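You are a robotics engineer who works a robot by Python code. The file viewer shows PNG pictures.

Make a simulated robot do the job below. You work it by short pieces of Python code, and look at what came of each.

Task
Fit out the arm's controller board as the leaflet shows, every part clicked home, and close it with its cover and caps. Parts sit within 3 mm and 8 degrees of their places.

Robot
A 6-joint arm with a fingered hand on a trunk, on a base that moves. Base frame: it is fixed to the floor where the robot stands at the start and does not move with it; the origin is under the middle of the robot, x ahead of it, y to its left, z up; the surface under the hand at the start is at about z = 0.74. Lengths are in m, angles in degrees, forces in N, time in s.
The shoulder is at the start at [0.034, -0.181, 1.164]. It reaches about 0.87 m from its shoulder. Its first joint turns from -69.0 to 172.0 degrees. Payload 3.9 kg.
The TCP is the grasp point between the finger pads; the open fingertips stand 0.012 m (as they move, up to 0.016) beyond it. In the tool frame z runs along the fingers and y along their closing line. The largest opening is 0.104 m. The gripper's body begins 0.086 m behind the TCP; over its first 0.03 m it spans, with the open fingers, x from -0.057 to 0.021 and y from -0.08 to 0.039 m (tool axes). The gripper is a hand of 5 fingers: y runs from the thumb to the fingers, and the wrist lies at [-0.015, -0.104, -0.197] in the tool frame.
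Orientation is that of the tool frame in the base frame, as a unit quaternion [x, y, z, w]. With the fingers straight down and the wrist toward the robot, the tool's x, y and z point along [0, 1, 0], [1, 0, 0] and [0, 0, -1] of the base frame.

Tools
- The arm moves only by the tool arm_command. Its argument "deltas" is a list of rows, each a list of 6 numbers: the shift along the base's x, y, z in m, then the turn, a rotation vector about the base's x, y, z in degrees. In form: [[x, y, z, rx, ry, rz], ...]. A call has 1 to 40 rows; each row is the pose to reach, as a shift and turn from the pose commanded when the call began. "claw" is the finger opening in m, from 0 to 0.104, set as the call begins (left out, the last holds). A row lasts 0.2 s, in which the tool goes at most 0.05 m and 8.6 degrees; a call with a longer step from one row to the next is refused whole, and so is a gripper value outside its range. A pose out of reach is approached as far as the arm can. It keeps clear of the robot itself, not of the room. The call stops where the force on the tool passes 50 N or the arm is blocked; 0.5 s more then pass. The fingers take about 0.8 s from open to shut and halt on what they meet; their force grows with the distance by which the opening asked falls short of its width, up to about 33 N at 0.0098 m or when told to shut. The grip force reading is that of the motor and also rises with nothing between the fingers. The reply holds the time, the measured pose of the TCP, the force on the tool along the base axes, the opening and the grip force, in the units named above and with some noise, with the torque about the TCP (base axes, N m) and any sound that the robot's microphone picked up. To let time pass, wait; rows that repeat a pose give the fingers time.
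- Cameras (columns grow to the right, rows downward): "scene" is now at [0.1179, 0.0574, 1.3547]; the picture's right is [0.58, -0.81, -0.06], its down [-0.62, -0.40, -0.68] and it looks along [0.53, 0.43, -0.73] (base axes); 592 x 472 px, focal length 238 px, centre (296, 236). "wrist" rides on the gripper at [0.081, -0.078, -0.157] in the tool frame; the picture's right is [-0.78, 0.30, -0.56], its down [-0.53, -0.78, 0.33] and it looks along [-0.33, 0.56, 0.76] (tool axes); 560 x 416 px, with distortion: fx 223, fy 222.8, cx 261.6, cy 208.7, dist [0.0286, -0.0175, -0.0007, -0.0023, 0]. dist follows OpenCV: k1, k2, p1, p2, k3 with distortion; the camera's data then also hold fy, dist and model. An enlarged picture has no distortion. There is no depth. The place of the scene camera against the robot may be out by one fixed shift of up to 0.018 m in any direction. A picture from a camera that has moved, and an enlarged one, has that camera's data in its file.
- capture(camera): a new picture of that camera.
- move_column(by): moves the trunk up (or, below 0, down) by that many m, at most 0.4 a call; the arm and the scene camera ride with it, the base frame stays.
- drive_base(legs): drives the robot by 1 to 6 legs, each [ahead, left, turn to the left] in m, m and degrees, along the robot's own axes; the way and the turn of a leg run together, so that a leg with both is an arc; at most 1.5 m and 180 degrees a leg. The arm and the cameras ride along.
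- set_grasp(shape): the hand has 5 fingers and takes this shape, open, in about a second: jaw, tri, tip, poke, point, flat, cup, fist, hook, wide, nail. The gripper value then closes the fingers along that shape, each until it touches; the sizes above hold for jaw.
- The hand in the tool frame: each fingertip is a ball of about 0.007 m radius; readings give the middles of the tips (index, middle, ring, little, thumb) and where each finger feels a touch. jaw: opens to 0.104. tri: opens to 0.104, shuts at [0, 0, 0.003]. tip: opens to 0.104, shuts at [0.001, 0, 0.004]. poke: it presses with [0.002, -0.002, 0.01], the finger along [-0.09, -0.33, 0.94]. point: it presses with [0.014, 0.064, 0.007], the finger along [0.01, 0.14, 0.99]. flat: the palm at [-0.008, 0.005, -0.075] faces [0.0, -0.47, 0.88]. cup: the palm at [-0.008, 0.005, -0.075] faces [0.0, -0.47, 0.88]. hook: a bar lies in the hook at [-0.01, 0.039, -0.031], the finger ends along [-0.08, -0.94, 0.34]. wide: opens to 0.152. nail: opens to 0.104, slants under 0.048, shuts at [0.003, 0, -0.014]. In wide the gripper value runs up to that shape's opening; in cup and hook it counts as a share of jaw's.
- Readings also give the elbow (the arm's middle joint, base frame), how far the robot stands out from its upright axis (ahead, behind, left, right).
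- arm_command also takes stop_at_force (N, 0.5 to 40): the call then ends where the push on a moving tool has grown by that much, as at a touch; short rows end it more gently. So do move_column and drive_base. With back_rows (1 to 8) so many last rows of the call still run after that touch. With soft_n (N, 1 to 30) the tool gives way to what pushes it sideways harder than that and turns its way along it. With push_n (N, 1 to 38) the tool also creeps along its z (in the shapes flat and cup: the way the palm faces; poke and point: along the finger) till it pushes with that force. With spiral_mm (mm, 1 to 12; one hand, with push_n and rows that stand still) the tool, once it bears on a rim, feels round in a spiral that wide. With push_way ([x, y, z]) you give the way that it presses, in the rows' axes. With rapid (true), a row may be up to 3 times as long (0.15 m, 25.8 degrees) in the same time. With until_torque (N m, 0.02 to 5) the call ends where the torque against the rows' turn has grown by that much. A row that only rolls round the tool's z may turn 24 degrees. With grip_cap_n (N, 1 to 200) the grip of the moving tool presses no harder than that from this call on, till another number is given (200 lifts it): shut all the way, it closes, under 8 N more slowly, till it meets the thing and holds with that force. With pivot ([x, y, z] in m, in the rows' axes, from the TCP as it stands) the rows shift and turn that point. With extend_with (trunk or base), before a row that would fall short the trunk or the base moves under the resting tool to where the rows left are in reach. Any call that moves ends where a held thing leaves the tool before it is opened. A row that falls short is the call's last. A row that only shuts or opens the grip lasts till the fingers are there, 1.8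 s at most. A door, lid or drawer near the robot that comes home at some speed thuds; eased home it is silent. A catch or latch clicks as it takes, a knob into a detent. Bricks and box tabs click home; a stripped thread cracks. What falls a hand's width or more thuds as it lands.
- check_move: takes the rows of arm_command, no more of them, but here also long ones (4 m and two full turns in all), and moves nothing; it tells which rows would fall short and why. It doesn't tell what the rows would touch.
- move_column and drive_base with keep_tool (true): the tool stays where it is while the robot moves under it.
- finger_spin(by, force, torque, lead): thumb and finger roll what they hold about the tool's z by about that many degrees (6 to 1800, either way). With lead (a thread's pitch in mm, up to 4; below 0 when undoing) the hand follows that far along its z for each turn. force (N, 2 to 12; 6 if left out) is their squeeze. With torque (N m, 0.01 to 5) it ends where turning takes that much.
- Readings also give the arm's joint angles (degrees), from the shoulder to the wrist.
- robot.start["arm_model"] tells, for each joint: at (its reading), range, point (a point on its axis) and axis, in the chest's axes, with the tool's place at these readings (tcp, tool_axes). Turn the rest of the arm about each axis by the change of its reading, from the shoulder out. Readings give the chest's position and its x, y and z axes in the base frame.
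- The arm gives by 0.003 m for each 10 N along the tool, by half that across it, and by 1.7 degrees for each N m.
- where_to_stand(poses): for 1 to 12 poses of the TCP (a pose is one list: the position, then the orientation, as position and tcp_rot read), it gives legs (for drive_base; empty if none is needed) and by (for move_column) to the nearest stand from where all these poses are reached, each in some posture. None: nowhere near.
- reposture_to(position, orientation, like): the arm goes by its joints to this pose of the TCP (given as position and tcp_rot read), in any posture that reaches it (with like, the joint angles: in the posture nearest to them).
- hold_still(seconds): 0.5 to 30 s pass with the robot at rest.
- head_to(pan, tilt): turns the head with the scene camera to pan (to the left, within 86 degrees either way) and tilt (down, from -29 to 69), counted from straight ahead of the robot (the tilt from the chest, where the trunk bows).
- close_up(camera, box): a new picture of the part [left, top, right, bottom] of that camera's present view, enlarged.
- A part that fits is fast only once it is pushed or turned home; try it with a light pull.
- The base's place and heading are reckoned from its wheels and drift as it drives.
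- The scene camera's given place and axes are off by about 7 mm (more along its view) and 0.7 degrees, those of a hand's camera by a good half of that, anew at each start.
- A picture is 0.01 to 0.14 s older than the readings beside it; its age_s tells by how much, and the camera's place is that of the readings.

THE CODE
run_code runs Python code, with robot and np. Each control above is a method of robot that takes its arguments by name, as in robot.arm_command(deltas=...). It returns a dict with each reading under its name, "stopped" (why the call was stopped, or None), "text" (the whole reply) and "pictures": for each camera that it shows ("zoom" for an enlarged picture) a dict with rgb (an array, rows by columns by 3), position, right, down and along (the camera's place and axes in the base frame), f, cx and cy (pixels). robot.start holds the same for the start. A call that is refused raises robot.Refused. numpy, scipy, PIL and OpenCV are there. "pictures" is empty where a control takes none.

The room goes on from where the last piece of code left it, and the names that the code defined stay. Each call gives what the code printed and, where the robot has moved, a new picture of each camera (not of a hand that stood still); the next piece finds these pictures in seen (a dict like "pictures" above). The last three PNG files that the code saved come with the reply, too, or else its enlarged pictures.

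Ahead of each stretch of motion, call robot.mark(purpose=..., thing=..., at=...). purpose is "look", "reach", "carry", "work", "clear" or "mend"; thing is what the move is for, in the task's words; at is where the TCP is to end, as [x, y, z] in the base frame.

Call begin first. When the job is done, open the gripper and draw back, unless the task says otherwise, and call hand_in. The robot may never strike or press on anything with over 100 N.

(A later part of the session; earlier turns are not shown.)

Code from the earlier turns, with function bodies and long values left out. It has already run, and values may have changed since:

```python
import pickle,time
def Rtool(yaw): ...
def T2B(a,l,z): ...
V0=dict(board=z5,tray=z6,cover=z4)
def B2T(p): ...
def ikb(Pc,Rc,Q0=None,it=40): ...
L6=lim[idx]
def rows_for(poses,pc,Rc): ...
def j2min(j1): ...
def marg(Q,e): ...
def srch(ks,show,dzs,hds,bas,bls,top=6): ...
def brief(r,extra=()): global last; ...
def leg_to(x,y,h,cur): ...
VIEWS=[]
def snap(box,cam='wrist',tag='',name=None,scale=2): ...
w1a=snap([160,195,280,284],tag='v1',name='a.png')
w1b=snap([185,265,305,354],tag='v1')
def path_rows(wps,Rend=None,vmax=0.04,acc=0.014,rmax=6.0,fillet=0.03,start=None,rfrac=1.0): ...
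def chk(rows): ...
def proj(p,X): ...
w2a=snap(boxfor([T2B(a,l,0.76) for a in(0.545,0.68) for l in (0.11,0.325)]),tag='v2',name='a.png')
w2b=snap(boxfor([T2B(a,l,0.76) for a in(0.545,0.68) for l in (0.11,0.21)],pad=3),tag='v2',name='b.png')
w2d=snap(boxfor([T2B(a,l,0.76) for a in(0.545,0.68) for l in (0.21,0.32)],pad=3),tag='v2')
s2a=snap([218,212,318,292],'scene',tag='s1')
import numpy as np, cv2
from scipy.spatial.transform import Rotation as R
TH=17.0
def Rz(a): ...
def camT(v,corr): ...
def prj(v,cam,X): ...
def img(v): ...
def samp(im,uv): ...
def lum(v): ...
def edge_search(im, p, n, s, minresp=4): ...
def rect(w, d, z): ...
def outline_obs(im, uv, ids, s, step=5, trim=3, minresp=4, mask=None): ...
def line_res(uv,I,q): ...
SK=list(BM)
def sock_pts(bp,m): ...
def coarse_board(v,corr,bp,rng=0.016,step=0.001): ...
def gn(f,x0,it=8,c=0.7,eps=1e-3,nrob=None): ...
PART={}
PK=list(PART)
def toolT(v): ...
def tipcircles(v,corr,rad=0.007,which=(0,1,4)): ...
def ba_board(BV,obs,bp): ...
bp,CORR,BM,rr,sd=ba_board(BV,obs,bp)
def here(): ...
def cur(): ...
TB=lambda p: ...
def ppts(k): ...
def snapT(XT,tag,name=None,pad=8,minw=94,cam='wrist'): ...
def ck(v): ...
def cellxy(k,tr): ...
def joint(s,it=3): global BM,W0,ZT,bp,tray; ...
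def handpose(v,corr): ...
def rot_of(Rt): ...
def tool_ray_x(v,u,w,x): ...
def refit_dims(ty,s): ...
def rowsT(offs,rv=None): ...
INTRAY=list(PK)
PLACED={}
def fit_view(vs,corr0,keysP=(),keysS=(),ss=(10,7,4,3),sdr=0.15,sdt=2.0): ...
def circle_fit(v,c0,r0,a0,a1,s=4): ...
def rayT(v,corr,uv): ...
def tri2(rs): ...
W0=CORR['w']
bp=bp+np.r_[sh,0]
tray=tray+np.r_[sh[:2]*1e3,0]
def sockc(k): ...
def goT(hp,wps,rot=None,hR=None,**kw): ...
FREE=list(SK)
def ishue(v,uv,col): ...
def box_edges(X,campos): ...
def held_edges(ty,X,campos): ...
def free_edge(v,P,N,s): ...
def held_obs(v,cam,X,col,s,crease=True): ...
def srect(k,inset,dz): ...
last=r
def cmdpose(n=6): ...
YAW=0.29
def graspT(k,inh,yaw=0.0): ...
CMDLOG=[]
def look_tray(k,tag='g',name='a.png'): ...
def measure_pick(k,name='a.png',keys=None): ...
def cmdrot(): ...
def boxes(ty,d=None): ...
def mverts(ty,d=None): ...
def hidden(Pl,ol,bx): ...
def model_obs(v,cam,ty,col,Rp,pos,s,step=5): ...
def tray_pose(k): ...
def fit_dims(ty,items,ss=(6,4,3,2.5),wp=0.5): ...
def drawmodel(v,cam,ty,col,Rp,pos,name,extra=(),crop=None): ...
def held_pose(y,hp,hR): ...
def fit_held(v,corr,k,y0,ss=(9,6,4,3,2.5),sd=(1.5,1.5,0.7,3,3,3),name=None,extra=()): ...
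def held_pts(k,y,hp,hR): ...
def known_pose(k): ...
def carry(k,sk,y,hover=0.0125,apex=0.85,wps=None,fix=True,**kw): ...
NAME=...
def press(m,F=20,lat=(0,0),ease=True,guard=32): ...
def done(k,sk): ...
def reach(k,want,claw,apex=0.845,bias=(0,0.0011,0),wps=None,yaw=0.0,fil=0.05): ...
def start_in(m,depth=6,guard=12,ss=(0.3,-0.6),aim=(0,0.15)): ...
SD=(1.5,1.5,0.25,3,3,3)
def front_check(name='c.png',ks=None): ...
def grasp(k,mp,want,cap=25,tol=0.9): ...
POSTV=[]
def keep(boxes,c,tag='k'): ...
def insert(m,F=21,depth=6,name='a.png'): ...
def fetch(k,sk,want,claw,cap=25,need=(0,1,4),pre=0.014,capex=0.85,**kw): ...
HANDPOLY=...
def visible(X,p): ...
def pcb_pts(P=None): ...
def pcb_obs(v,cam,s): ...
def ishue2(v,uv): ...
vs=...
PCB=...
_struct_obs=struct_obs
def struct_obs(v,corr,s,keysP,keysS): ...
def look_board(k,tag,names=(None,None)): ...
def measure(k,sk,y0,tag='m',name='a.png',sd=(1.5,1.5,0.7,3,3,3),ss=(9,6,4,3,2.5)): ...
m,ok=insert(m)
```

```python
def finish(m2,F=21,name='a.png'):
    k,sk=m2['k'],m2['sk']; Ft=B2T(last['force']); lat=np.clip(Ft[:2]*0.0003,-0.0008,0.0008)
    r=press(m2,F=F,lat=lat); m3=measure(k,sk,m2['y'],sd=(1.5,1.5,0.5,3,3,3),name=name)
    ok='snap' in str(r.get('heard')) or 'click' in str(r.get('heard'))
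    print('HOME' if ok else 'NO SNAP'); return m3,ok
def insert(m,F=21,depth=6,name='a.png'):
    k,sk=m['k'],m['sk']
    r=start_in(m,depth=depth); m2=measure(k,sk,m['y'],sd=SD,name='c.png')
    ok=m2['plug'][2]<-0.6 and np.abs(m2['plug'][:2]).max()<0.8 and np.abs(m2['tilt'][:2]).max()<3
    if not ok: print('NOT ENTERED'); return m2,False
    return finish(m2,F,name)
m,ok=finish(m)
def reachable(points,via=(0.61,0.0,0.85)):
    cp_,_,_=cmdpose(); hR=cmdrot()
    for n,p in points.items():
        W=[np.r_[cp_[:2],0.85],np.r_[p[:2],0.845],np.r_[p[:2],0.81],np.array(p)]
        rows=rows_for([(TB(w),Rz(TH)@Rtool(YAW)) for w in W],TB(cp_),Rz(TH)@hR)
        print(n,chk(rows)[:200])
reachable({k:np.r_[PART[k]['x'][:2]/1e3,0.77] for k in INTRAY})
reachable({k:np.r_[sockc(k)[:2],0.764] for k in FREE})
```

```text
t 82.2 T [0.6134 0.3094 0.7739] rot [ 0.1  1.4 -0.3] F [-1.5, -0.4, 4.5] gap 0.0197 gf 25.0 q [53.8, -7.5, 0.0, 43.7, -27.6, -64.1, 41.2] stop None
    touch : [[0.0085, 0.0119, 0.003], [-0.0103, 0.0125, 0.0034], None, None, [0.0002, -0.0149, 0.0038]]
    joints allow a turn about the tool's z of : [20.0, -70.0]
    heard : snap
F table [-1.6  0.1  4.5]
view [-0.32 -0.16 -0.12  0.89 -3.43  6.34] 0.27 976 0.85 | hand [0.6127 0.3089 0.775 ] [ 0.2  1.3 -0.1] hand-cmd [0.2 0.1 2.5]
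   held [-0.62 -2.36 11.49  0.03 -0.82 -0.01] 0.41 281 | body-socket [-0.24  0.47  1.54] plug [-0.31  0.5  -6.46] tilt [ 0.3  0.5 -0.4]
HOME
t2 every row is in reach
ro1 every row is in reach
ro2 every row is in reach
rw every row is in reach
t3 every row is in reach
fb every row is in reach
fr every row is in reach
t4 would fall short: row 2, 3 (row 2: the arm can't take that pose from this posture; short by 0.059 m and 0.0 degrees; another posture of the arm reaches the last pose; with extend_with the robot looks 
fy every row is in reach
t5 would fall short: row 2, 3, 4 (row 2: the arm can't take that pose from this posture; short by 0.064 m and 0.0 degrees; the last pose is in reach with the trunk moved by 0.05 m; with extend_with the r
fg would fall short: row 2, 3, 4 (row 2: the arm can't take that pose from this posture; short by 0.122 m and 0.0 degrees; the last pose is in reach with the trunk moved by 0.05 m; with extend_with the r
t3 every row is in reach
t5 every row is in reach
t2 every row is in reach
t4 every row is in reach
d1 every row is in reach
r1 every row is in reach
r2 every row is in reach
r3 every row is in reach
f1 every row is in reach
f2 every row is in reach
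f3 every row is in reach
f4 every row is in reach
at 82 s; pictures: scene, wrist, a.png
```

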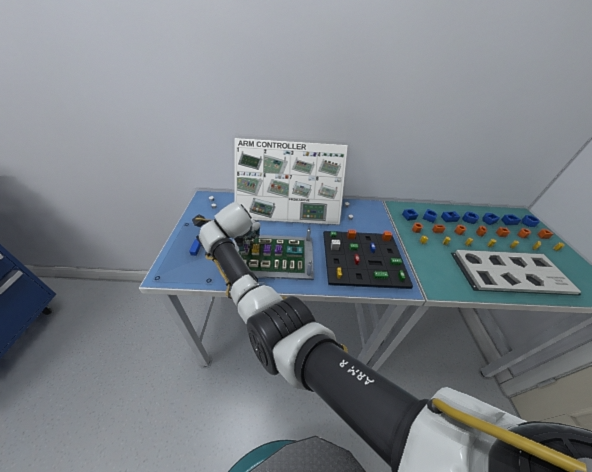

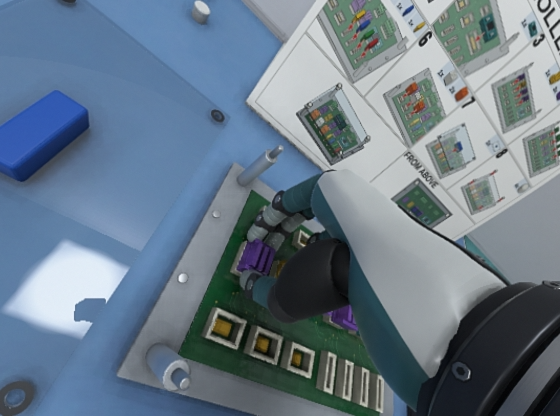

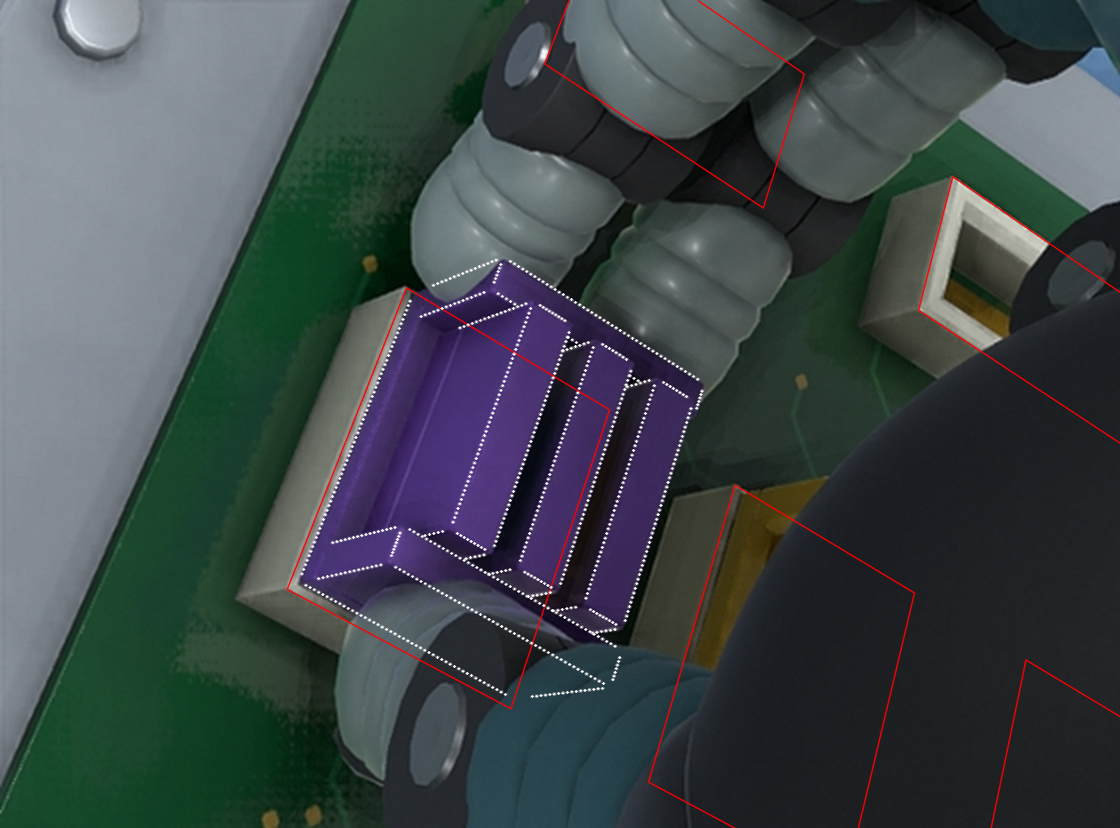

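```python
done('p1','d1')
cpos=np.array(last['chest position']); cRot=np.array(last['chest axes']).T
def qtable(points,dz=0,dx=0,tilt=0,zs=(0.77,0.81,0.845),Rt=None):
    Rt=Rtool(YAW) if Rt is None else Rt
    cR=cRot@R.from_euler('y',tilt,degrees=True).as_matrix(); cp=cpos+[0,0,dz]+cRot[:,0]*dx
    for n,p in points.items():
        Pc=np.array([cR.T@(TB([p[0],p[1],z])-cp) for z in zs]); Rc=np.array([cR.T@Rz(TH)@Rt]*len(zs))
        Q,e,_=ikb(Pc,Rc,np.tile([0,45,85,25,-55,35.] if p[1]<0.05 else [40,0,70,-15,-70,30.],(len(zs),1)),it=60)
        print(' ',n.ljust(5),' | '.join(f'{q.round(0)} {mm:.0f}' for q,mm in zip(Q,marg(Q,e))))
PTS={k+'p':PART[k]['x'][:2]/1e3 for k in ('t4','t5','fg','ro2','t2')}; PTS.update({k:sockc(k) for k in('t3','t5','t2','f1','r3','r1')})
for dz in (0,0.06,0.12):
    print('dz',dz); qtable(PTS,dz)
```

```text
dz 0
  t4p   [ -9.  68.  86.  45. -43.  40.] 35 | [-10.  73.  91.  52. -45.  41.] -99 | [-13.  80.  96.  57. -45.  44.] -99
  t5p   [-40.  90. 103.  23. -32.  91.] -99 | [-22.  77. 113.  44. -49.  61.] -99 | [-15.  77. 118.  52. -57.  56.] -99
  fgp   [-35.  83. 102.  48. -30.  60.] -99 | [-26.  87. 113.  64. -34.  46.] -99 | [-24.  91. 117.  67. -39.  50.] -99
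  ro2p  [ 54.  43.  26.  33. -48. -10.] 11 | [ 48.  46.  41.  34. -56.  -3.] 26 | [ 48.  48.  47.  34. -62.  -0.] 32
  t2p   [ 47.  26.  49.   9. -58.  17.] 34 | [ 48.  27.  56.  10. -65.  17.] 41 | [ 49.  28.  60.  10. -71.  17.] 44
  t3    [ 70.  -4.   8. -30. -45.  49.] -7 | [ 65.  -4.  28. -25. -58.  41.] 13 | [ 65.  -4.  35. -24. -64.  38.] 18
  t5    [ 56.   0.  39. -21. -58.  36.] 20 | [ 56.   0.  46. -19. -65.  33.] 20 | [ 57.   0.  51. -19. -71.  31.] 20
  t2    [ 50.   5.  51. -14. -63.  31.] 23 | [ 51.   5.  57. -13. -69.  29.] 24 | [ 52.   5.  60. -13. -75.  27.] 24
  f1    [ 31.  -1.  82. -19. -76.  30.] 12 | [ 34.  -1.  87. -19. -83.  28.] 13 | [ 36.  -1.  89. -19. -88.  26.] 14
  r3    [ 34.  -5.  77. -24. -74.  32.] 9 | [ 37.  -5.  81. -24. -81.  29.] 9 | [ 39.  -6.  84. -24. -86.  27.] 10
  r1    [ 42. -12.  63. -32. -70.  38.] 4 | [ 44. -13.  67. -31. -76.  35.] 4 | [ 46. -13.  70. -31. -80.  33.] 4
dz 0.06
  t4p   [  0.  55.  77.  39. -44.  29.] 36 | [ -5.  62.  84.  43. -44.  36.] 36 | [-13.  73.  88.  47. -41.  44.] 33
  t5p   [-13.  54.  96.  25. -48.  50.] 40 | [-21.  67. 102.  28. -45.  62.] 37 | [-22.  73. 108.  36. -47.  62.] -99
  fgp   [-25.  67.  91.  31. -33.  57.] 25 | [-35.  80.  99.  43. -28.  61.] -99 | [-40.  94. 110.  61. -21.  57.] -99
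  ro2p  [ 50.  40.  25.  35. -43. -11.] -99 | [ 68.  41.   3.  31. -38. -21.] -99 | [ 51.  44.  34.  33. -52.  -6.] 19
  t2p   [ 51.  24.  33.   7. -45.  15.] 18 | [ 48.  25.  45.   9. -55.  16.] 30 | [ 47.  26.  52.   9. -61.  17.] 37
  t3    [ 65.  -4.  10. -29. -41.  49.] -99 | [ 68.  -4.  10. -30. -45.  49.] -99 | [ 67.  -4.  20. -27. -52.  45.] 5
  t5    [ 61.   1.  16. -26. -42.  45.] 1 | [ 56.   0.  34. -22. -54.  38.] 19 | [ 56.   0.  42. -20. -61.  35.] 20
  t2    [ 51.   5.  37. -17. -51.  35.] 22 | [ 49.   5.  47. -15. -59.  32.] 23 | [ 50.   5.  53. -14. -65.  30.] 23
  f1    [ 29.  -1.  74. -20. -66.  34.] 12 | [ 30.  -1.  80. -20. -73.  31.] 12 | [ 32.  -1.  84. -19. -79.  29.] 13
  r3    [ 33.  -5.  68. -25. -65.  36.] 9 | [ 34.  -5.  74. -24. -71.  33.] 9 | [ 35.  -5.  79. -24. -77.  31.] 9
  r1    [ 41. -11.  53. -33. -60.  44.] 5 | [ 41. -12.  60. -32. -67.  40.] 4 | [ 42. -12.  65. -32. -72.  37.] 4
dz 0.12
  t4p   [  8.  46.  64.  36. -39.  18.] 31 | [  3.  51.  73.  38. -42.  25.] 34 | [ -2.  57.  80.  40. -44.  31.] 36
  t5p   [ -6.  43.  85.  20. -44.  40.] 36 | [-11.  50.  93.  23. -47.  46.] 39 | [-15.  58.  99.  26. -48.  53.] 40
  fgp   [-12.  51.  81.  30. -35.  38.] 27 | [-19.  60.  88.  31. -35.  49.] 27 | [-32.  75.  93.  28. -28.  69.] 20
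  ro2p  [ 44.  37.  25.  35. -38.  -9.] -99 | [ 48.  39.  25.  35. -41. -11.] -99 | [ 51.  41.  25.  34. -44. -11.] -99
  t2p   [ 63.  21.  -0.   5. -23.  11.] -99 | [ 55.  23.  21.   6. -37.  14.] 6 | [ 49.  24.  38.   8. -49.  16.] 23
  t3    [ 60.  -4.  10. -26. -36.  48.] -99 | [ 63.  -4.  10. -28. -40.  49.] -99 | [ 66.  -4.  10. -29. -42.  49.] -99
  t5    [ 59.   0.  10. -25. -34.  46.] -99 | [ 62.   1.  10. -28. -37.  47.] -99 | [ 58.   0.  25. -24. -48.  42.] 10
  t2    [ 58.   4.  10. -24. -32.  44.] -99 | [ 52.   5.  30. -19. -45.  38.] 15 | [ 50.   5.  41. -16. -54.  34.] 23
  f1    [ 29.  -1.  62. -23. -55.  38.] 12 | [ 29.  -1.  70. -21. -63.  35.] 12 | [ 30.  -1.  76. -20. -69.  33.] 12
  r3    [ 33.  -4.  56. -27. -54.  42.] 10 | [ 32.  -4.  65. -25. -61.  38.] 9 | [ 33.  -5.  71. -25. -67.  35.] 9
  r1    [ 43.  -9.  37. -38. -48.  53.] 7 | [ 41. -10.  48. -34. -57.  47.] 6 | [ 41. -11.  55. -33. -63.  42.] 5
at 82 s; pictures: none, as the robot has not moved
```

```python
def marg(Q,e):
    m=np.minimum((Q-L6[:,0]).min(1),(L6[:,1]-Q).min(1))
    m=np.minimum(m,Q[:,1]-j2min(Q[:,0])); m=np.minimum(m,(np.abs(Q[:,4])-10)); m=np.minimum(m,(Q[:,2]-20)*0.7); m=np.minimum(m,(80-Q[:,1])*0.7)
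    return np.where(e<5e-4,m,-99)
D={}
for k in INTRAY: D[k+'p']=(*(PART[k]['x'][:2]/1e3),0.77); D[k+'ph']=(*(PART[k]['x'][:2]/1e3),0.825)
for k in FREE: D[k]=(*sockc(k)[:2],0.765); D[k+'h']=(*sockc(k)[:2],0.835)
t0=time.time()
a_=srch(['t3','f1h','fgph','t2p','fbp','t5ph'],['ro1p','ro2p','r3h','r1h'],(0.0,0.04,0.08),(24,28,32,36,40),(-0.10,-0.08,-0.06,-0.04,-0.02,0.0),(0.17,0.20,0.23,0.26,0.29,0.32),top=12)
print(a_[1].round(0),time.time()-t0)
```

```text
['t3', 'f1h', 'fgph', 't2p', 'fbp', 't5ph', 'ro1p', 'ro2p', 'r3h', 'r1h']
[ 0.   28.   -0.04  0.32] [  7.  11.   7.  13.  18.   9. -99. -99.   5.  -7.]
[ 0.08 32.   -0.02  0.29] [  7.   7.   5.  15.  21.   9.   1. -99.   1.  -9.]
[ 0.08 32.   -0.02  0.32] [  9.  11.   5.  12.  14.   7. -99. -99.   6.  -5.]
[ 0.04 28.   -0.02  0.32] [  5.   8.   7.  15.  19.   9. -99. -99.   2. -10.]
[ 0.04 28.   -0.04  0.29] [  5.   5.  13.   7.  17.  17. -99. -99.  -0. -10.]
[ 0.08 32.   -0.04  0.26] [  7.   5.  11.   7.  19.  16. -99. -99.  -0.  -9.]
[ 0.04 32.   -0.06  0.26] [  9.   7.  10.   4.  18.  15. -99. -99.   2.  -6.]
[ 0.   28.   -0.04  0.29] [  4.   6.   7.  16.  23.  11.   5. -99.  -0. -10.]
[ 0.   24.   -0.04  0.32] [  4.   6.  16.   4.  12.  19. -99. -99.  -0. -11.]
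[ 0.08 28.    0.    0.32] [  4.   5.   9.  16.  19.  12.  -2. -99.  -1. -12.]
[ 0.04 32.   -0.06  0.23] [  6.   3.  11.   8.  23.  18. -99. -99.  -1.  -9.]
[ 0.   32.   -0.06  0.23] [  6.   4.   3.  16.  28.  13.  11. -99.  -1.  -9.]
[[ 46. -10.  58. -19. -63.  18.]
 [ 29.  -2. 102.  -8. -89.   8.]
 [  4.  70.  83.  67. -49.   6.]
 [ 56.  21.  38.  17. -55.  -7.]
 [ 48.  37.  45.  36. -57. -17.]
 [  1.  68.  95.  56. -52.  20.]
 [ 62.  27.  27.  24. -51. -17.]
 [ 58.  35.  31.  35. -56. -27.]
 [ 30.  -8. 100. -15. -88.   8.]
 [ 32. -20.  93. -27. -83.   9.]] 6.809287071228027
at 82 s; pictures: none, as the robot has not moved
```

```python
cp_,_,_=cmdpose(); hR=cmdrot()
robot.mark(purpose='clear',thing='purple driver',at=[float(x) for x in TB([0.605,0.10,0.87])])
r=goT(cp_,[np.r_[cp_[:2],0.87],[0.605,0.10,0.87]],rot=Rtool(YAW),hR=hR,fillet=[0.07],claw=0.032)
def board_views(tag='r'):
    p=robot.capture(camera='wrist')['pictures']['wrist']
    grp=[['t3','t5'],['t2','t4'],['r1','r2'],['r3','f1'],['f2','f3','f4']]
    vs=[snapT(np.concatenate([sock_pts(bp,BM[j]) for j in g]),tag,minw=110,pad=14) for g in grp if visible(np.concatenate([sock_pts(bp,BM[j]) for j in g]),p)>0.5]
    for v in vs: v['pcb']=True
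    return vs
vs=board_views(); c,e,n,inl=fit_view(vs,W0,[],FREE,ss=(12,8,5,3),sdt=2.5); print(c.round(2),e,n,inl,handpose(vs[0],c)[0])
sA=front_check('c.png')
tgt=T2B(-0.045,0.315,0); lg=leg_to(tgt[0],tgt[1],28.5,last['robot x, y, heading']); print(lg)
robot.mark(purpose='reach',thing='4-pole terminal in the tray',at=[float(x) for x in TB([0.589,-0.2,0.77])])
r=robot.drive_base(legs=[lg],keep_tool=True); brief(r); print(r['robot x, y, heading'],B2T(np.r_[r['robot x, y, heading'][:2],0]))
```

```text
t 85.3 T [0.6054 0.1005 0.8678] rot [-0.1 -0.1 -0.2] F [-0.6, 0.1, -0.3] gap 0.0339 gf 0.0 q [37.5, 15.4, 0.0, 91.0, -2.9, -90.2, 25.7] stop None
    joints allow a turn about the tool's z of : [100.0, -110.0]
[-0.27 -0.08 -0.37  0.76 -3.71  6.49] 0.2230240209851786 666 0.9234234234234234 [0.605  0.0997 0.8688]
[0.114116845676438, 0.16233584864971803, -19.5]
t 89.7 T [0.6032 0.1004 0.869 ] rot [-0.1  0.1 -0. ] F [0.0, -0.1, 0.3] gap 0.0339 gf 0.1 q [37.4, 15.0, 0.0, 93.7, 7.9, -89.3, 10.1] stop None
[-0.1341, 0.2879, 28.6] [-0.0441  0.3145  0.    ]
at 90 s; pictures: scene, wrist, c.png
```

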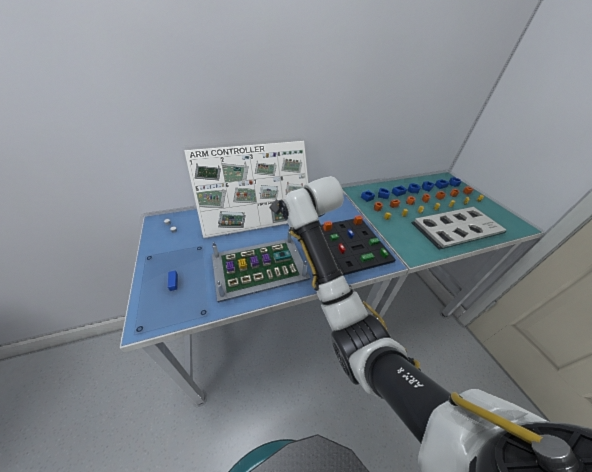

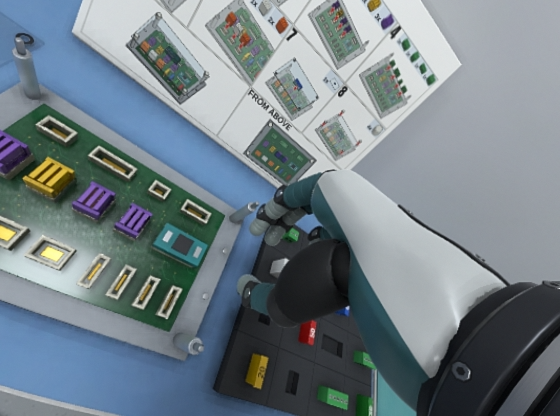

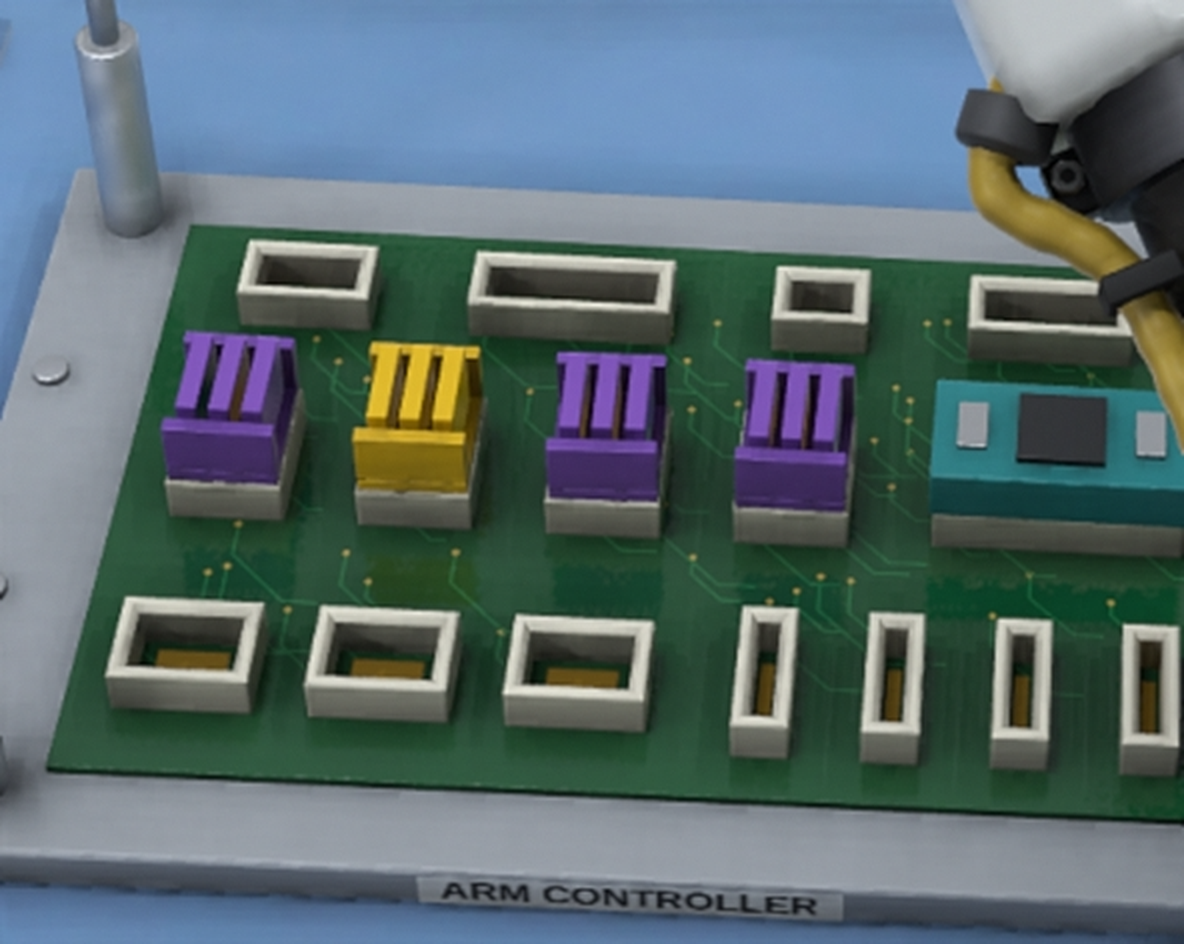

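```python
c_before=c.copy()
def move_struct(dx,dy,dth,about):
    global bp,tray,YAW
    Rr=Rz(dth); f=lambda p:(Rr@(np.r_[p,0]-np.r_[about,0]))[:2]+about+[dx,dy]
    bp=np.r_[f(bp[:2]),bp[2],bp[3]+dth]; tray=np.r_[f(tray[:2]*1e-3)*1e3,tray[2]+dth]; YAW=bp[3]
    for k in PK: PART[k]['x']=np.r_[cellxy(k,tray),tray[2]]
    SHIFTS.append((dx,dy,dth,np.array(about)))
SHIFTS=[]
def reregister(vs,cref,keysP,keysS,coarse=True):
    if coarse:
        sc=[coarse_board(v,cref,bp,rng=0.010) for v in vs]; print(np.round(sc,4))
        da,dl=np.median(np.array(sc)[:,1:],0); move_struct(da,dl,0,bp[:2].copy())
    c,e,n,inl=fit_view(vs,cref,keysP,keysS,ss=(14,10,7,5,3),sdt=5,sdr=0.5); print(c.round(2),e,n,inl)
    ca,Ra=camT(vs[0],c); cb,Rb=camT(vs[0],cref)
    Rd=Rb@Ra.T; dth=np.degrees(R.from_matrix(Rd).as_rotvec()); d=cb+Rd@(bp[:3]-ca)-bp[:3]
    print('shift',d*1e3,dth); move_struct(d[0],d[1],dth[2],bp[:2].copy())
    c,e,n,inl=fit_view(vs,cref,keysP,keysS,ss=(5,3),sdt=2.5); print(c.round(2),e,n,inl,bp); return c
bp_H=bp.copy()
cs,e,n,inl=fit_view([sA],CORR['s1'],[],FREE,ss=(5,3,2),sdr=0.2,sdt=3); print(cs.round(2),e,n)
def seat_heights(v,c,keys,s=2.5):
    cam=camT(v,c); out={}
    for k in keys:
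        ty=PART[k]['ty']; V=mverts(ty); x=np.zeros(3); base=sockc(PLACED[k])
        P=lambda x:(R.from_rotvec(np.radians([x[1],0,bp[3]])).as_matrix(),base+np.array([0,x[2],x[0]])*1e-3)
        x[0]=0.7
        for it in range(3):
            I,q,_=model_obs(v,cam,ty,PART[k]['col'],*P(x),s,step=3)
            if len(q)<10: break
            x,r,sd=gn(lambda x:np.r_[line_res(prj(v,cam,V@P(x)[0].T+P(x)[1]),I,q),x[1]/3,x[2]/0.5],x,nrob=2,c=0.4)
        out[k]=x.round(2); print(k,'height, roll, side',x.round(2),len(q))
    return out
_=seat_heights(sA,cs,list(PLACED))
vs=board_views(); c=reregister(vs,c_before,[],FREE); print(bp-bp_H)
keep([[0,20,94,90],[190,180,284,250],[140,305,234,375]],c)
```

```text
[-0.59 -0.18 -0.58 -9.2  -5.14 13.61] 0.12029939800952705 336
mc height, roll, side [0.85 0.65 0.48] 141
p4 height, roll, side [0.43 0.84 0.15] 197
p3 height, roll, side [0.63 0.43 0.16] 189
yd height, roll, side [0.7  0.59 0.13] 228
p1 height, roll, side [0.72 1.61 0.2 ] 171
[[155.079   -0.001    0.003 ]
 [137.8009  -0.       0.003 ]
 [171.6696  -0.       0.003 ]
 [172.5778  -0.       0.003 ]]
[-0.53  0.02 -0.09  0.58 -4.43  6.15] 0.2004501115924615 666 0.9384384384384384
shift [-0.3612 -0.1579 -0.3296] [-0.0021 -0.0526  0.3938]
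[-0.3  -0.11 -0.39  1.04 -3.99  6.32] 0.1985769752690718 666 0.9384384384384384 [0.6043 0.2206 0.7621 0.6815]
[-0.0004  0.0028  0.      0.3938]
at 90 s; pictures: 764_zoom.png, 765_zoom.png, 766_zoom.png
```

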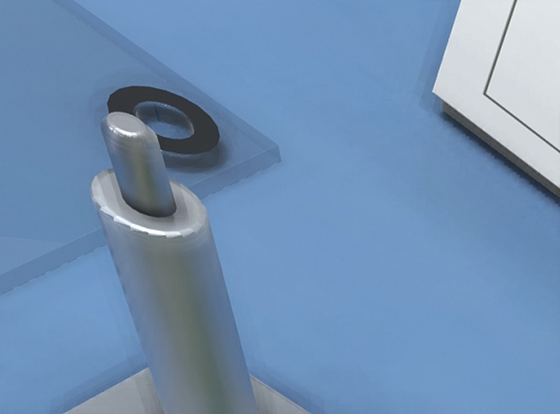

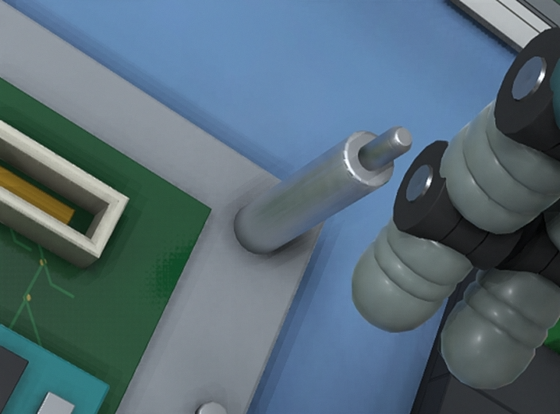

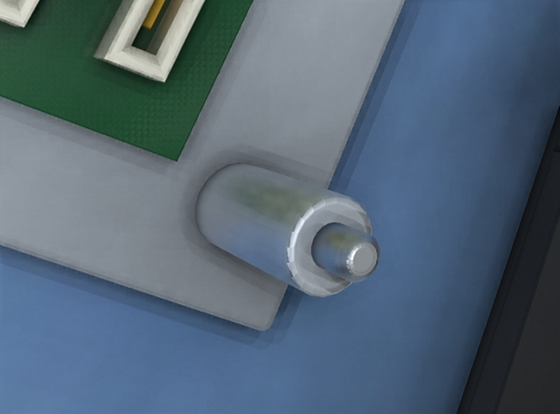

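```python
for i,v in enumerate(POSTV): v.setdefault('bp',bp_H.copy() if i<len(POSTV)-3 else bp.copy())
def keep(boxes,c,tag='k',cam='wrist'):
    for b in boxes:
        v=snap(b,cam=cam,tag=tag); v['corr']=c.copy(); v['bp']=bp.copy(); POSTV.append(v)
SEATZ=0.0006
def reach(k,want,claw,apex=0.845,bias=(0,0.0011,0),wps=None,yaw=0.0,fil=0.05,lift=True,apex2=None):
    g,Rg=graspT(k,want,yaw); g=g+np.array(bias)
    robot.mark(purpose='reach',thing=NAME[k]+' in the tray',at=[float(x) for x in TB(g-np.array(bias))])
    cp_,_,_=cmdpose(); hR=cmdrot()
    W=([np.r_[cp_[:2],apex]] if lift else [])+(wps or [])+[np.r_[g[:2],apex2 or apex],g]
    rows=path_rows([TB(w) for w in W],None,start=(TB(cp_),Rz(TH)@hR),fillet=[fil]*len(W))
    rv=TB(np.degrees(R.from_matrix(Rg@hR.T).as_rotvec())); n=len(rows)
    for i,row in enumerate(rows): row[3:]=[float(x) for x in rv*np.clip((i-1)/(n-5),0,1)]
    c=chk(rows)
    if 'every row' not in c: raise RuntimeError(c)
    r=robot.arm_command(deltas=rows,claw=claw); brief(r); print(r['fingertips']); return r
m=fetch('t4','t4',[0.1,0.5,15.0],0.028,lift=False,apex2=0.835)
```

```text
t 93.0 T [ 0.5916 -0.1975  0.7852] rot [-0.   0.3  0.2] F [-0.1, -0.5, -0.9] gap 0.0274 gf 0.0 q [34.9, 47.5, 0.0, 58.1, 48.2, -60.2, -13.9] stop None
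    joints allow a turn about the tool's z of : [90.0, -20.0]
[[0.0084, 0.0212, 0.0045], [-0.0084, 0.0212, 0.004], [-0.0248, -0.0078, -0.056], [-0.0356, -0.0087, -0.0621], [-0.0002, -0.0224, 0.0028]]
view [-0.19 -0.24 -0.23  1.62 -3.62  6.66] 0.42 700 0.83 | hand [ 0.5916 -0.1986  0.7844] [0.1 0.2 0.5] part in tool [ 1.04 -0.21 29.26] hand-cmd [ 0.2 -1.3  0.2]
t 95.6 T [ 0.5898 -0.1969  0.7701] rot [-0.1  0.1  0.2] F [1.6, 0.7, -0.4] gap 0.009 gf 24.8 q [34.9, 46.5, 0.0, 56.3, 48.0, -58.5, -15.1] stop None
    mean force : [0.9, 0.41, 0.31]
    touch : [[0.0069, 0.0079, 0.0037], [-0.0071, 0.008, 0.0042], None, None, [-0.0002, -0.0082, 0.0017]]
    joints allow a turn about the tool's z of : [90.0, -20.0]
[[0.0072, 0.012, 0.0044], [-0.0074, 0.0122, 0.0047], [-0.0247, -0.0067, -0.0631], [-0.0353, -0.0066, -0.0695], [0.0002, -0.0133, 0.0023]]
view [-0.06 -0.24 -0.16  1.33 -4.19  6.88] 0.42 609 0.72 | hand [ 0.5913 -0.1975  0.7699] [0.1 0.1 0.6] part in tool [-0.05  0.02 14.82] hand-cmd [ 0.8 -1.4 -0.2]
   held fit [-0.71 -0.58 14.8  -0.98 -1.42  0.33] diff [-0.66 -0.6  -0.02 -0.98 -1.42  0.2 ] 0.25 127
t 99.4 T [0.6593 0.148  0.7886] rot [0.9 1.3 0.7] F [0.1, -0.2, -0.4] gap 0.009 gf 24.9 q [44.2, 7.0, 0.0, 67.9, 1.4, -71.6, 8.2] stop None
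    touch : [[0.0101, 0.0074, 0.0036], [-0.0087, 0.008, 0.004], None, None, [0.0006, -0.0088, 0.0025]]
    joints allow a turn about the tool's z of : [70.0, -60.0]
view [-0.52 -0.31 -0.44  0.43 -5.84  6.42] 0.66 978 0.66 | hand [0.6592 0.1468 0.7887] [0.7 1.8 0.8] hand-cmd [-2.1  0.3 -0.3]
   held [-0.19 -1.26 14.89  0.3  -0.17  2.46] 0.5 128 | body-socket [-2.9   0.46 11.84] plug [-3.13  0.59  3.84] tilt [1.  1.6 2.6]
at 99 s; pictures: scene, wrist, c.png, b.png, a.png
```

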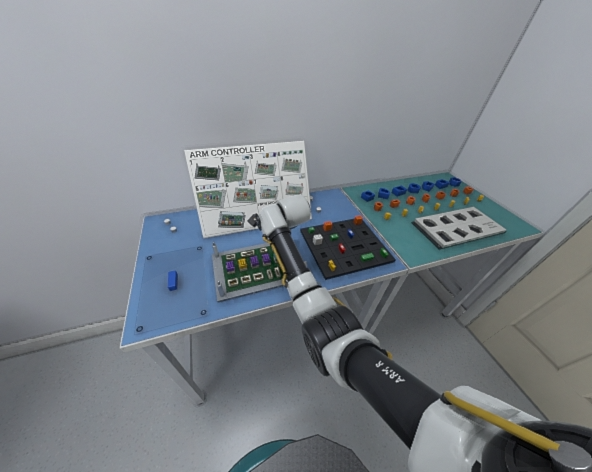

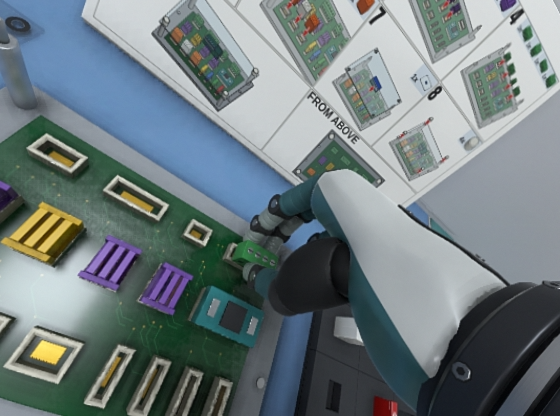

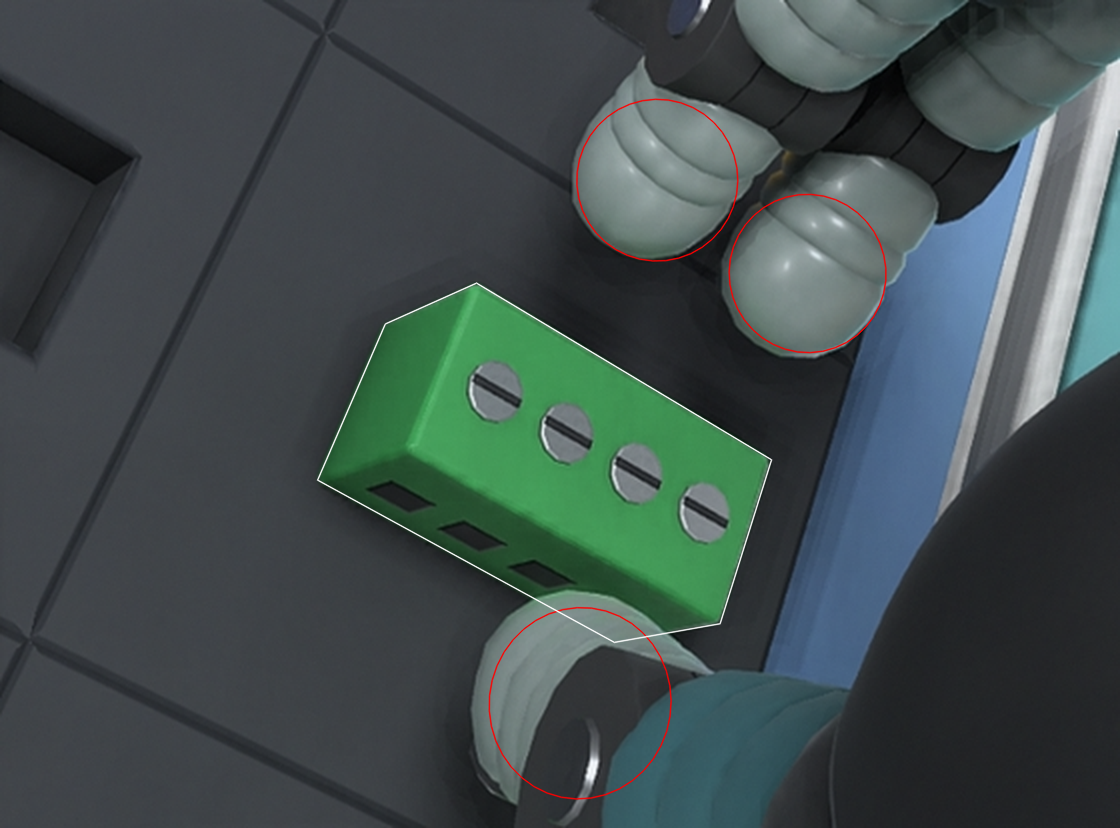

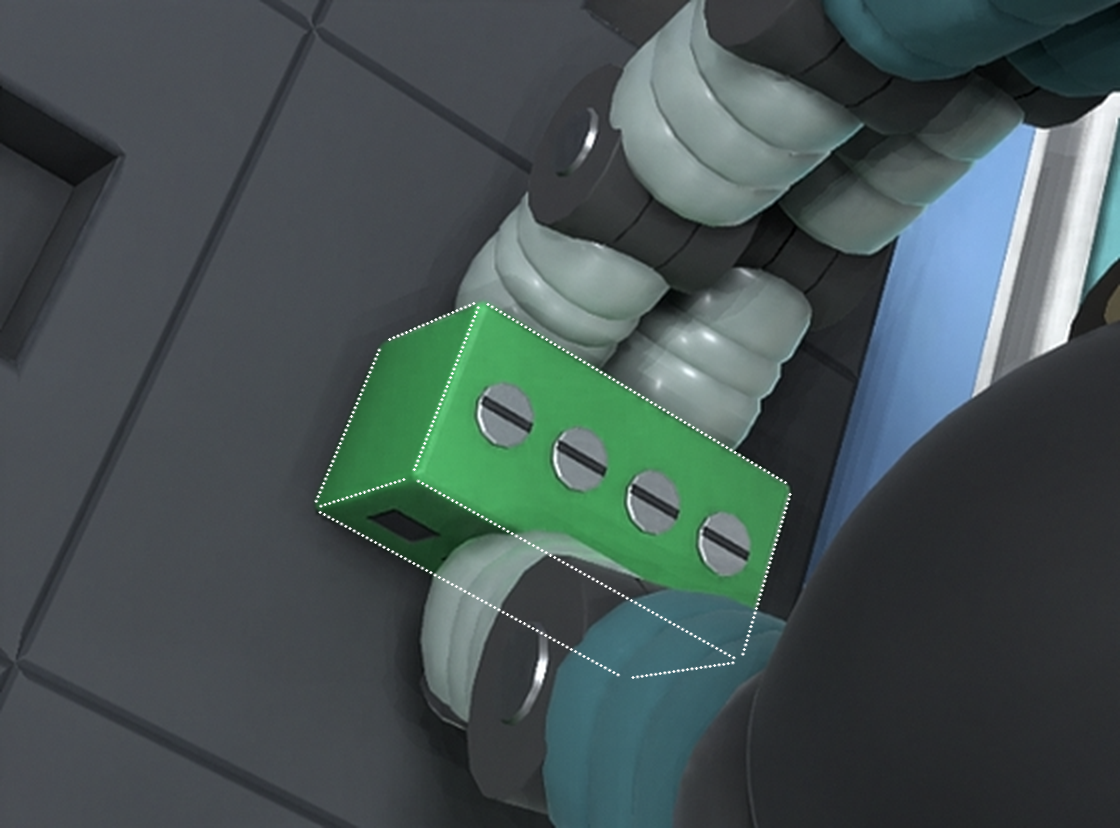

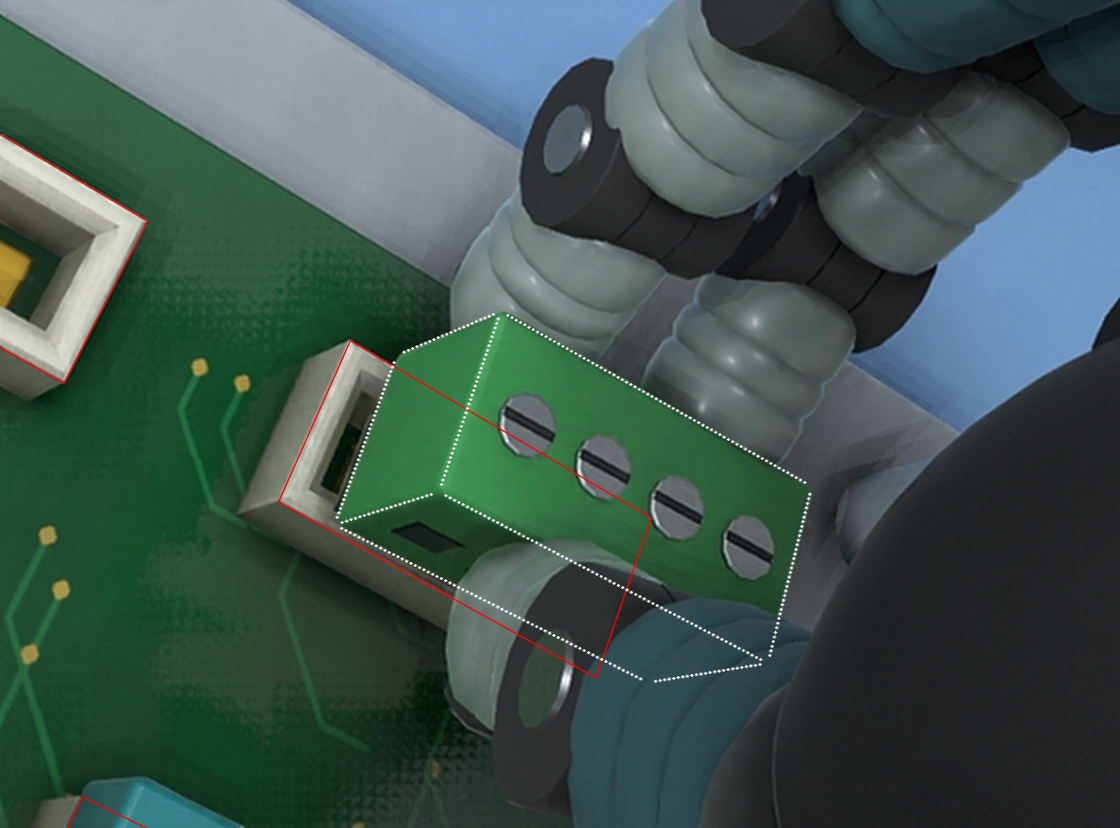

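```python
def look_board(k,tag,names=(None,None)):
    p=robot.capture(camera='wrist')['pictures']['wrist']; c=sockc(k)
    vs=[snapT(np.r_[sock_pts(bp,BM[k]),sock_pts(bp,BM[k])+[0,0,0.03]],tag,name=names[0],minw=110)]
    cand=[j for j in SK if j!=k and visible(sock_pts(bp,BM[j]),p)>0.7]
    cand.sort(key=lambda j:np.linalg.norm(sockc(j)-c)+(0.2 if j not in FREE else 0))
    for j in cand[:6]: vs.append(snapT(np.r_[sock_pts(bp,BM[j]),sock_pts(bp,BM[j])+[0,0,0.0 if j in FREE else 0.02]],tag,minw=110))
    for X in pcb_pts()[[0,3]]:
        if visible([X],p)>0.5: vs.append(snapT([X],tag,minw=130))
    for v in vs: v['pcb']=True
    return vs
def own_socket_obs(v,cam,sk,Xheld,s):
    """the part of the target socket's rim that shows left of the held part"""
    X=sock_pts(bp,BM[sk]); uv=prj(v,cam,X); hull=cv2.convexHull(prj(v,cam,Xheld).astype(np.float32))
    def mask(P,N,q):
        ins=np.stack([samp(img(v)[...,c],q-2*N) for c in range(3)],1)
        clear=np.array([cv2.pointPolygonTest(hull,(float(a),float(b)),True)<-7 for a,b in P])
        left=np.array([np.dot(p-uv[0],uv[1]-uv[0])/np.linalg.norm(uv[1]-uv[0])<25 or np.dot(p-uv[3],uv[2]-uv[3])/np.linalg.norm(uv[2]-uv[3])<25 for p in P])
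        return (ins.min(1)>110)&(ins.max(1)-ins.min(1)<35)&clear&left
    return (X,)+outline_obs(lum(v),uv,[0,1,2,3],s,step=3,minresp=6,mask=mask)
def measure(k,sk,y0,tag='m',name='a.png',sd=(1.5,1.5,0.7,3,3,3),ss=(9,6,4,3,2.5)):
    vs=look_board(sk,tag); fr=[j for j in FREE if j!=sk]
    try: c,e,n,inl=fit_view(vs,W0,[],fr,ss=(14,9,5,3),sdt=2.5)
    except Exception as ex: n=0
    if n<220: c,e,n,inl=fit_view(vs,W0,[j for j in PLACED if j!=k],fr,ss=(14,9,5,3),sdt=2.5)
    hp,hR=handpose(vs[0],c); y,e2,n2,sg=fit_held(vs[0],c,k,y0,name=name,sd=sd,ss=ss)
    Xh,Rp=held_pts(k,y,hp,hR); tilt=np.degrees(R.from_matrix(Rp@Rz(-bp[3])).as_rotvec())
    X,I,q=own_socket_obs(vs[0],camT(vs[0],c),sk,Xh,5); own=np.zeros(2)
    if len(q)>=8: own,rr,_=gn(lambda d:np.r_[line_res(prj(vs[0],camT(vs[0],c),X+np.r_[d,0]*1e-3),I,q),d/0.5],own,nrob=2)
    plug=hp+hR@y[:3]*1e-3+Rp@[0,0,-0.008]
    err=(hp+hR@y[:3]*1e-3-sockc(sk))*1e3; cp_=cmdpose()[0]; CMDLOG.append((hp,cp_))
    print('view',c.round(2),round(e,2),n,round(inl,2),'| hand',hp,rot_of(hR).round(1),'hand-cmd',((hp-cp_)*1e3).round(1),'own rim',own.round(2),len(q)); print('   held',y.round(2),round(e2,2),n2,'| body-socket',err.round(2),'plug',((plug-sockc(sk))*1e3).round(2),'tilt',tilt.round(1))
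    del VIEWS[:-12]
    return dict(hp=hp,hR=hR,y=y,err=err,plug=(plug-sockc(sk))*1e3,tilt=tilt,vs=vs,c=c,cp=cp_,k=k,sk=sk,own=own)
m=measure('t4','t4',m['y'],sd=SD,name=None)
m,ok=insert(m)
```

```text
view [-0.26 -0.22 -0.35  0.25 -4.83  6.07] 0.28 524 0.96 | hand [0.6589 0.1468 0.7888] [0.8 1.5 0.8] hand-cmd [-2.3  0.2 -0.3] own rim [-0.    0.01] 18
   held [-0.19 -1.24 14.97  0.44 -0.08  2.54] 0.43 128 | body-socket [-3.04  0.41 11.84] plug [-3.24  0.57  3.84] tilt [1.2 1.4 2.7]
t 101.0 T [0.6616 0.1471 0.7839] rot [-0.2 -0.5 -2.2] F [-1.5, -0.3, 8.2] gap 0.0097 gf 24.8 q [43.4, 5.9, 0.0, 67.2, -2.7, -68.5, 11.5] stop None
    touch : [[0.0071, 0.0081, 0.0039], [-0.012, 0.0071, 0.0032], None, None, [0.0, -0.0083, 0.0024]]
    joints allow a turn about the tool's z of : [70.0, -60.0]
F table [-1.5  0.2  8.2]
view [-0.27 -0.14 -0.35 -0.1  -3.33  6.44] 0.24 538 0.98 | hand [0.6617 0.1472 0.7844] [-0.1 -0.5 -2. ] hand-cmd [-1.1  0.1  4.9] own rim [0.01 0.02] 18
   held [-1.62 -1.22 14.96 -0.28  0.01 -2.  ] 0.47 125 | body-socket [ 0.16 -0.78  7.35] plug [ 0.22 -0.84 -0.65] tilt [-0.4 -0.5 -4.7]
NOT ENTERED
at 101 s; pictures: scene, wrist, c.png
```

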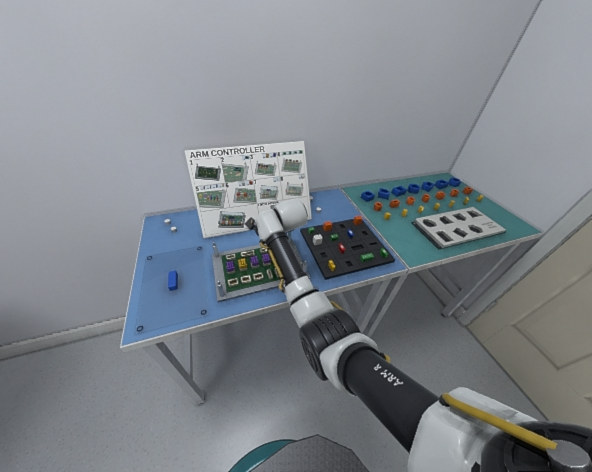

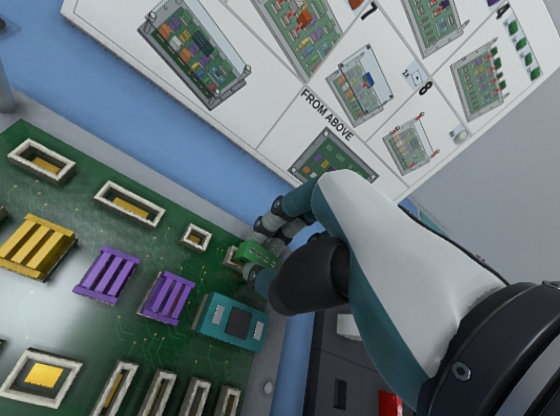

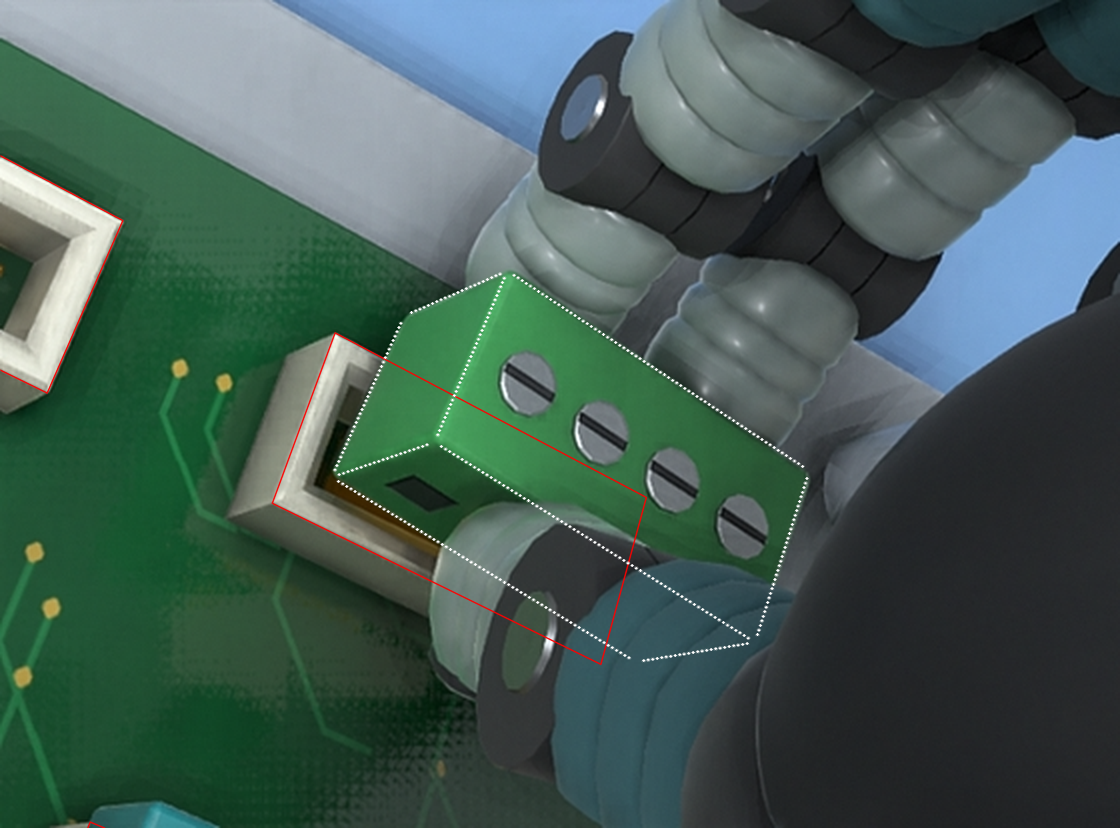

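```python
def realign(m,lift=0.004,down=0.001,fy=0.85,extra=(0,0)):
    e=m['plug']*1e-3-np.r_[extra,0]*1e-3; rv=-m['tilt']*np.array([abs(m['tilt'][0])>1.5,abs(m['tilt'][1])>1.5,fy])
    piv=m['hR']@m['y'][:3]*1e-3+[0,0,-0.008]
    robot.mark(purpose='mend',thing=NAME[m['k']]+', square it in the socket mouth',at=[float(x) for x in TB(m['hp']-m['err']*1e-3)])
    rows=[[float(x) for x in np.r_[TB([-e[0]*f,-e[1]*f,z]),TB(rv*f)]] for f,z in ((0.3,lift*0.8),(1,lift),(1,lift*0.5),(1,0),(1,-down))]
    r=robot.arm_command(deltas=rows,pivot=[float(x) for x in TB(piv)],stop_at_force=10); brief(r); print('F table',B2T(r['force']).round(1))
    return measure(m['k'],m['sk'],m['y'],sd=SD,name='c.png')
m=realign(m)
```

```text
t 102.4 T [0.6625 0.1473 0.7797] rot [-0.4 -0.3  1.8] F [0.1, 0.3, 1.4] gap 0.0098 gf 24.9 q [43.1, 6.5, 0.0, 67.2, 0.4, -68.2, 7.1] stop None
    touch : [[0.0098, 0.0074, 0.0037], [-0.0111, 0.0066, 0.0036], None, None, [-0.0011, -0.0088, 0.0025]]
    joints allow a turn about the tool's z of : [70.0, -60.0]
F table [0.2 0.3 1.4]
view [-0.28 -0.2  -0.37  1.26 -3.62  5.49] 0.28 500 0.96 | hand [0.6616 0.1478 0.7788] [-0.4 -0.2  1.9] hand-cmd [-1.  -0.4  0.4] own rim [0.   0.06] 15
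   held [-1.15 -1.38 14.86  0.33 -0.02 -0.46] 0.53 125 | body-socket [-0.04  0.16  1.92] plug [-0.01  0.15 -6.08] tilt [-0.1 -0.2  0.8]
at 102 s; pictures: scene, wrist, c.png
```

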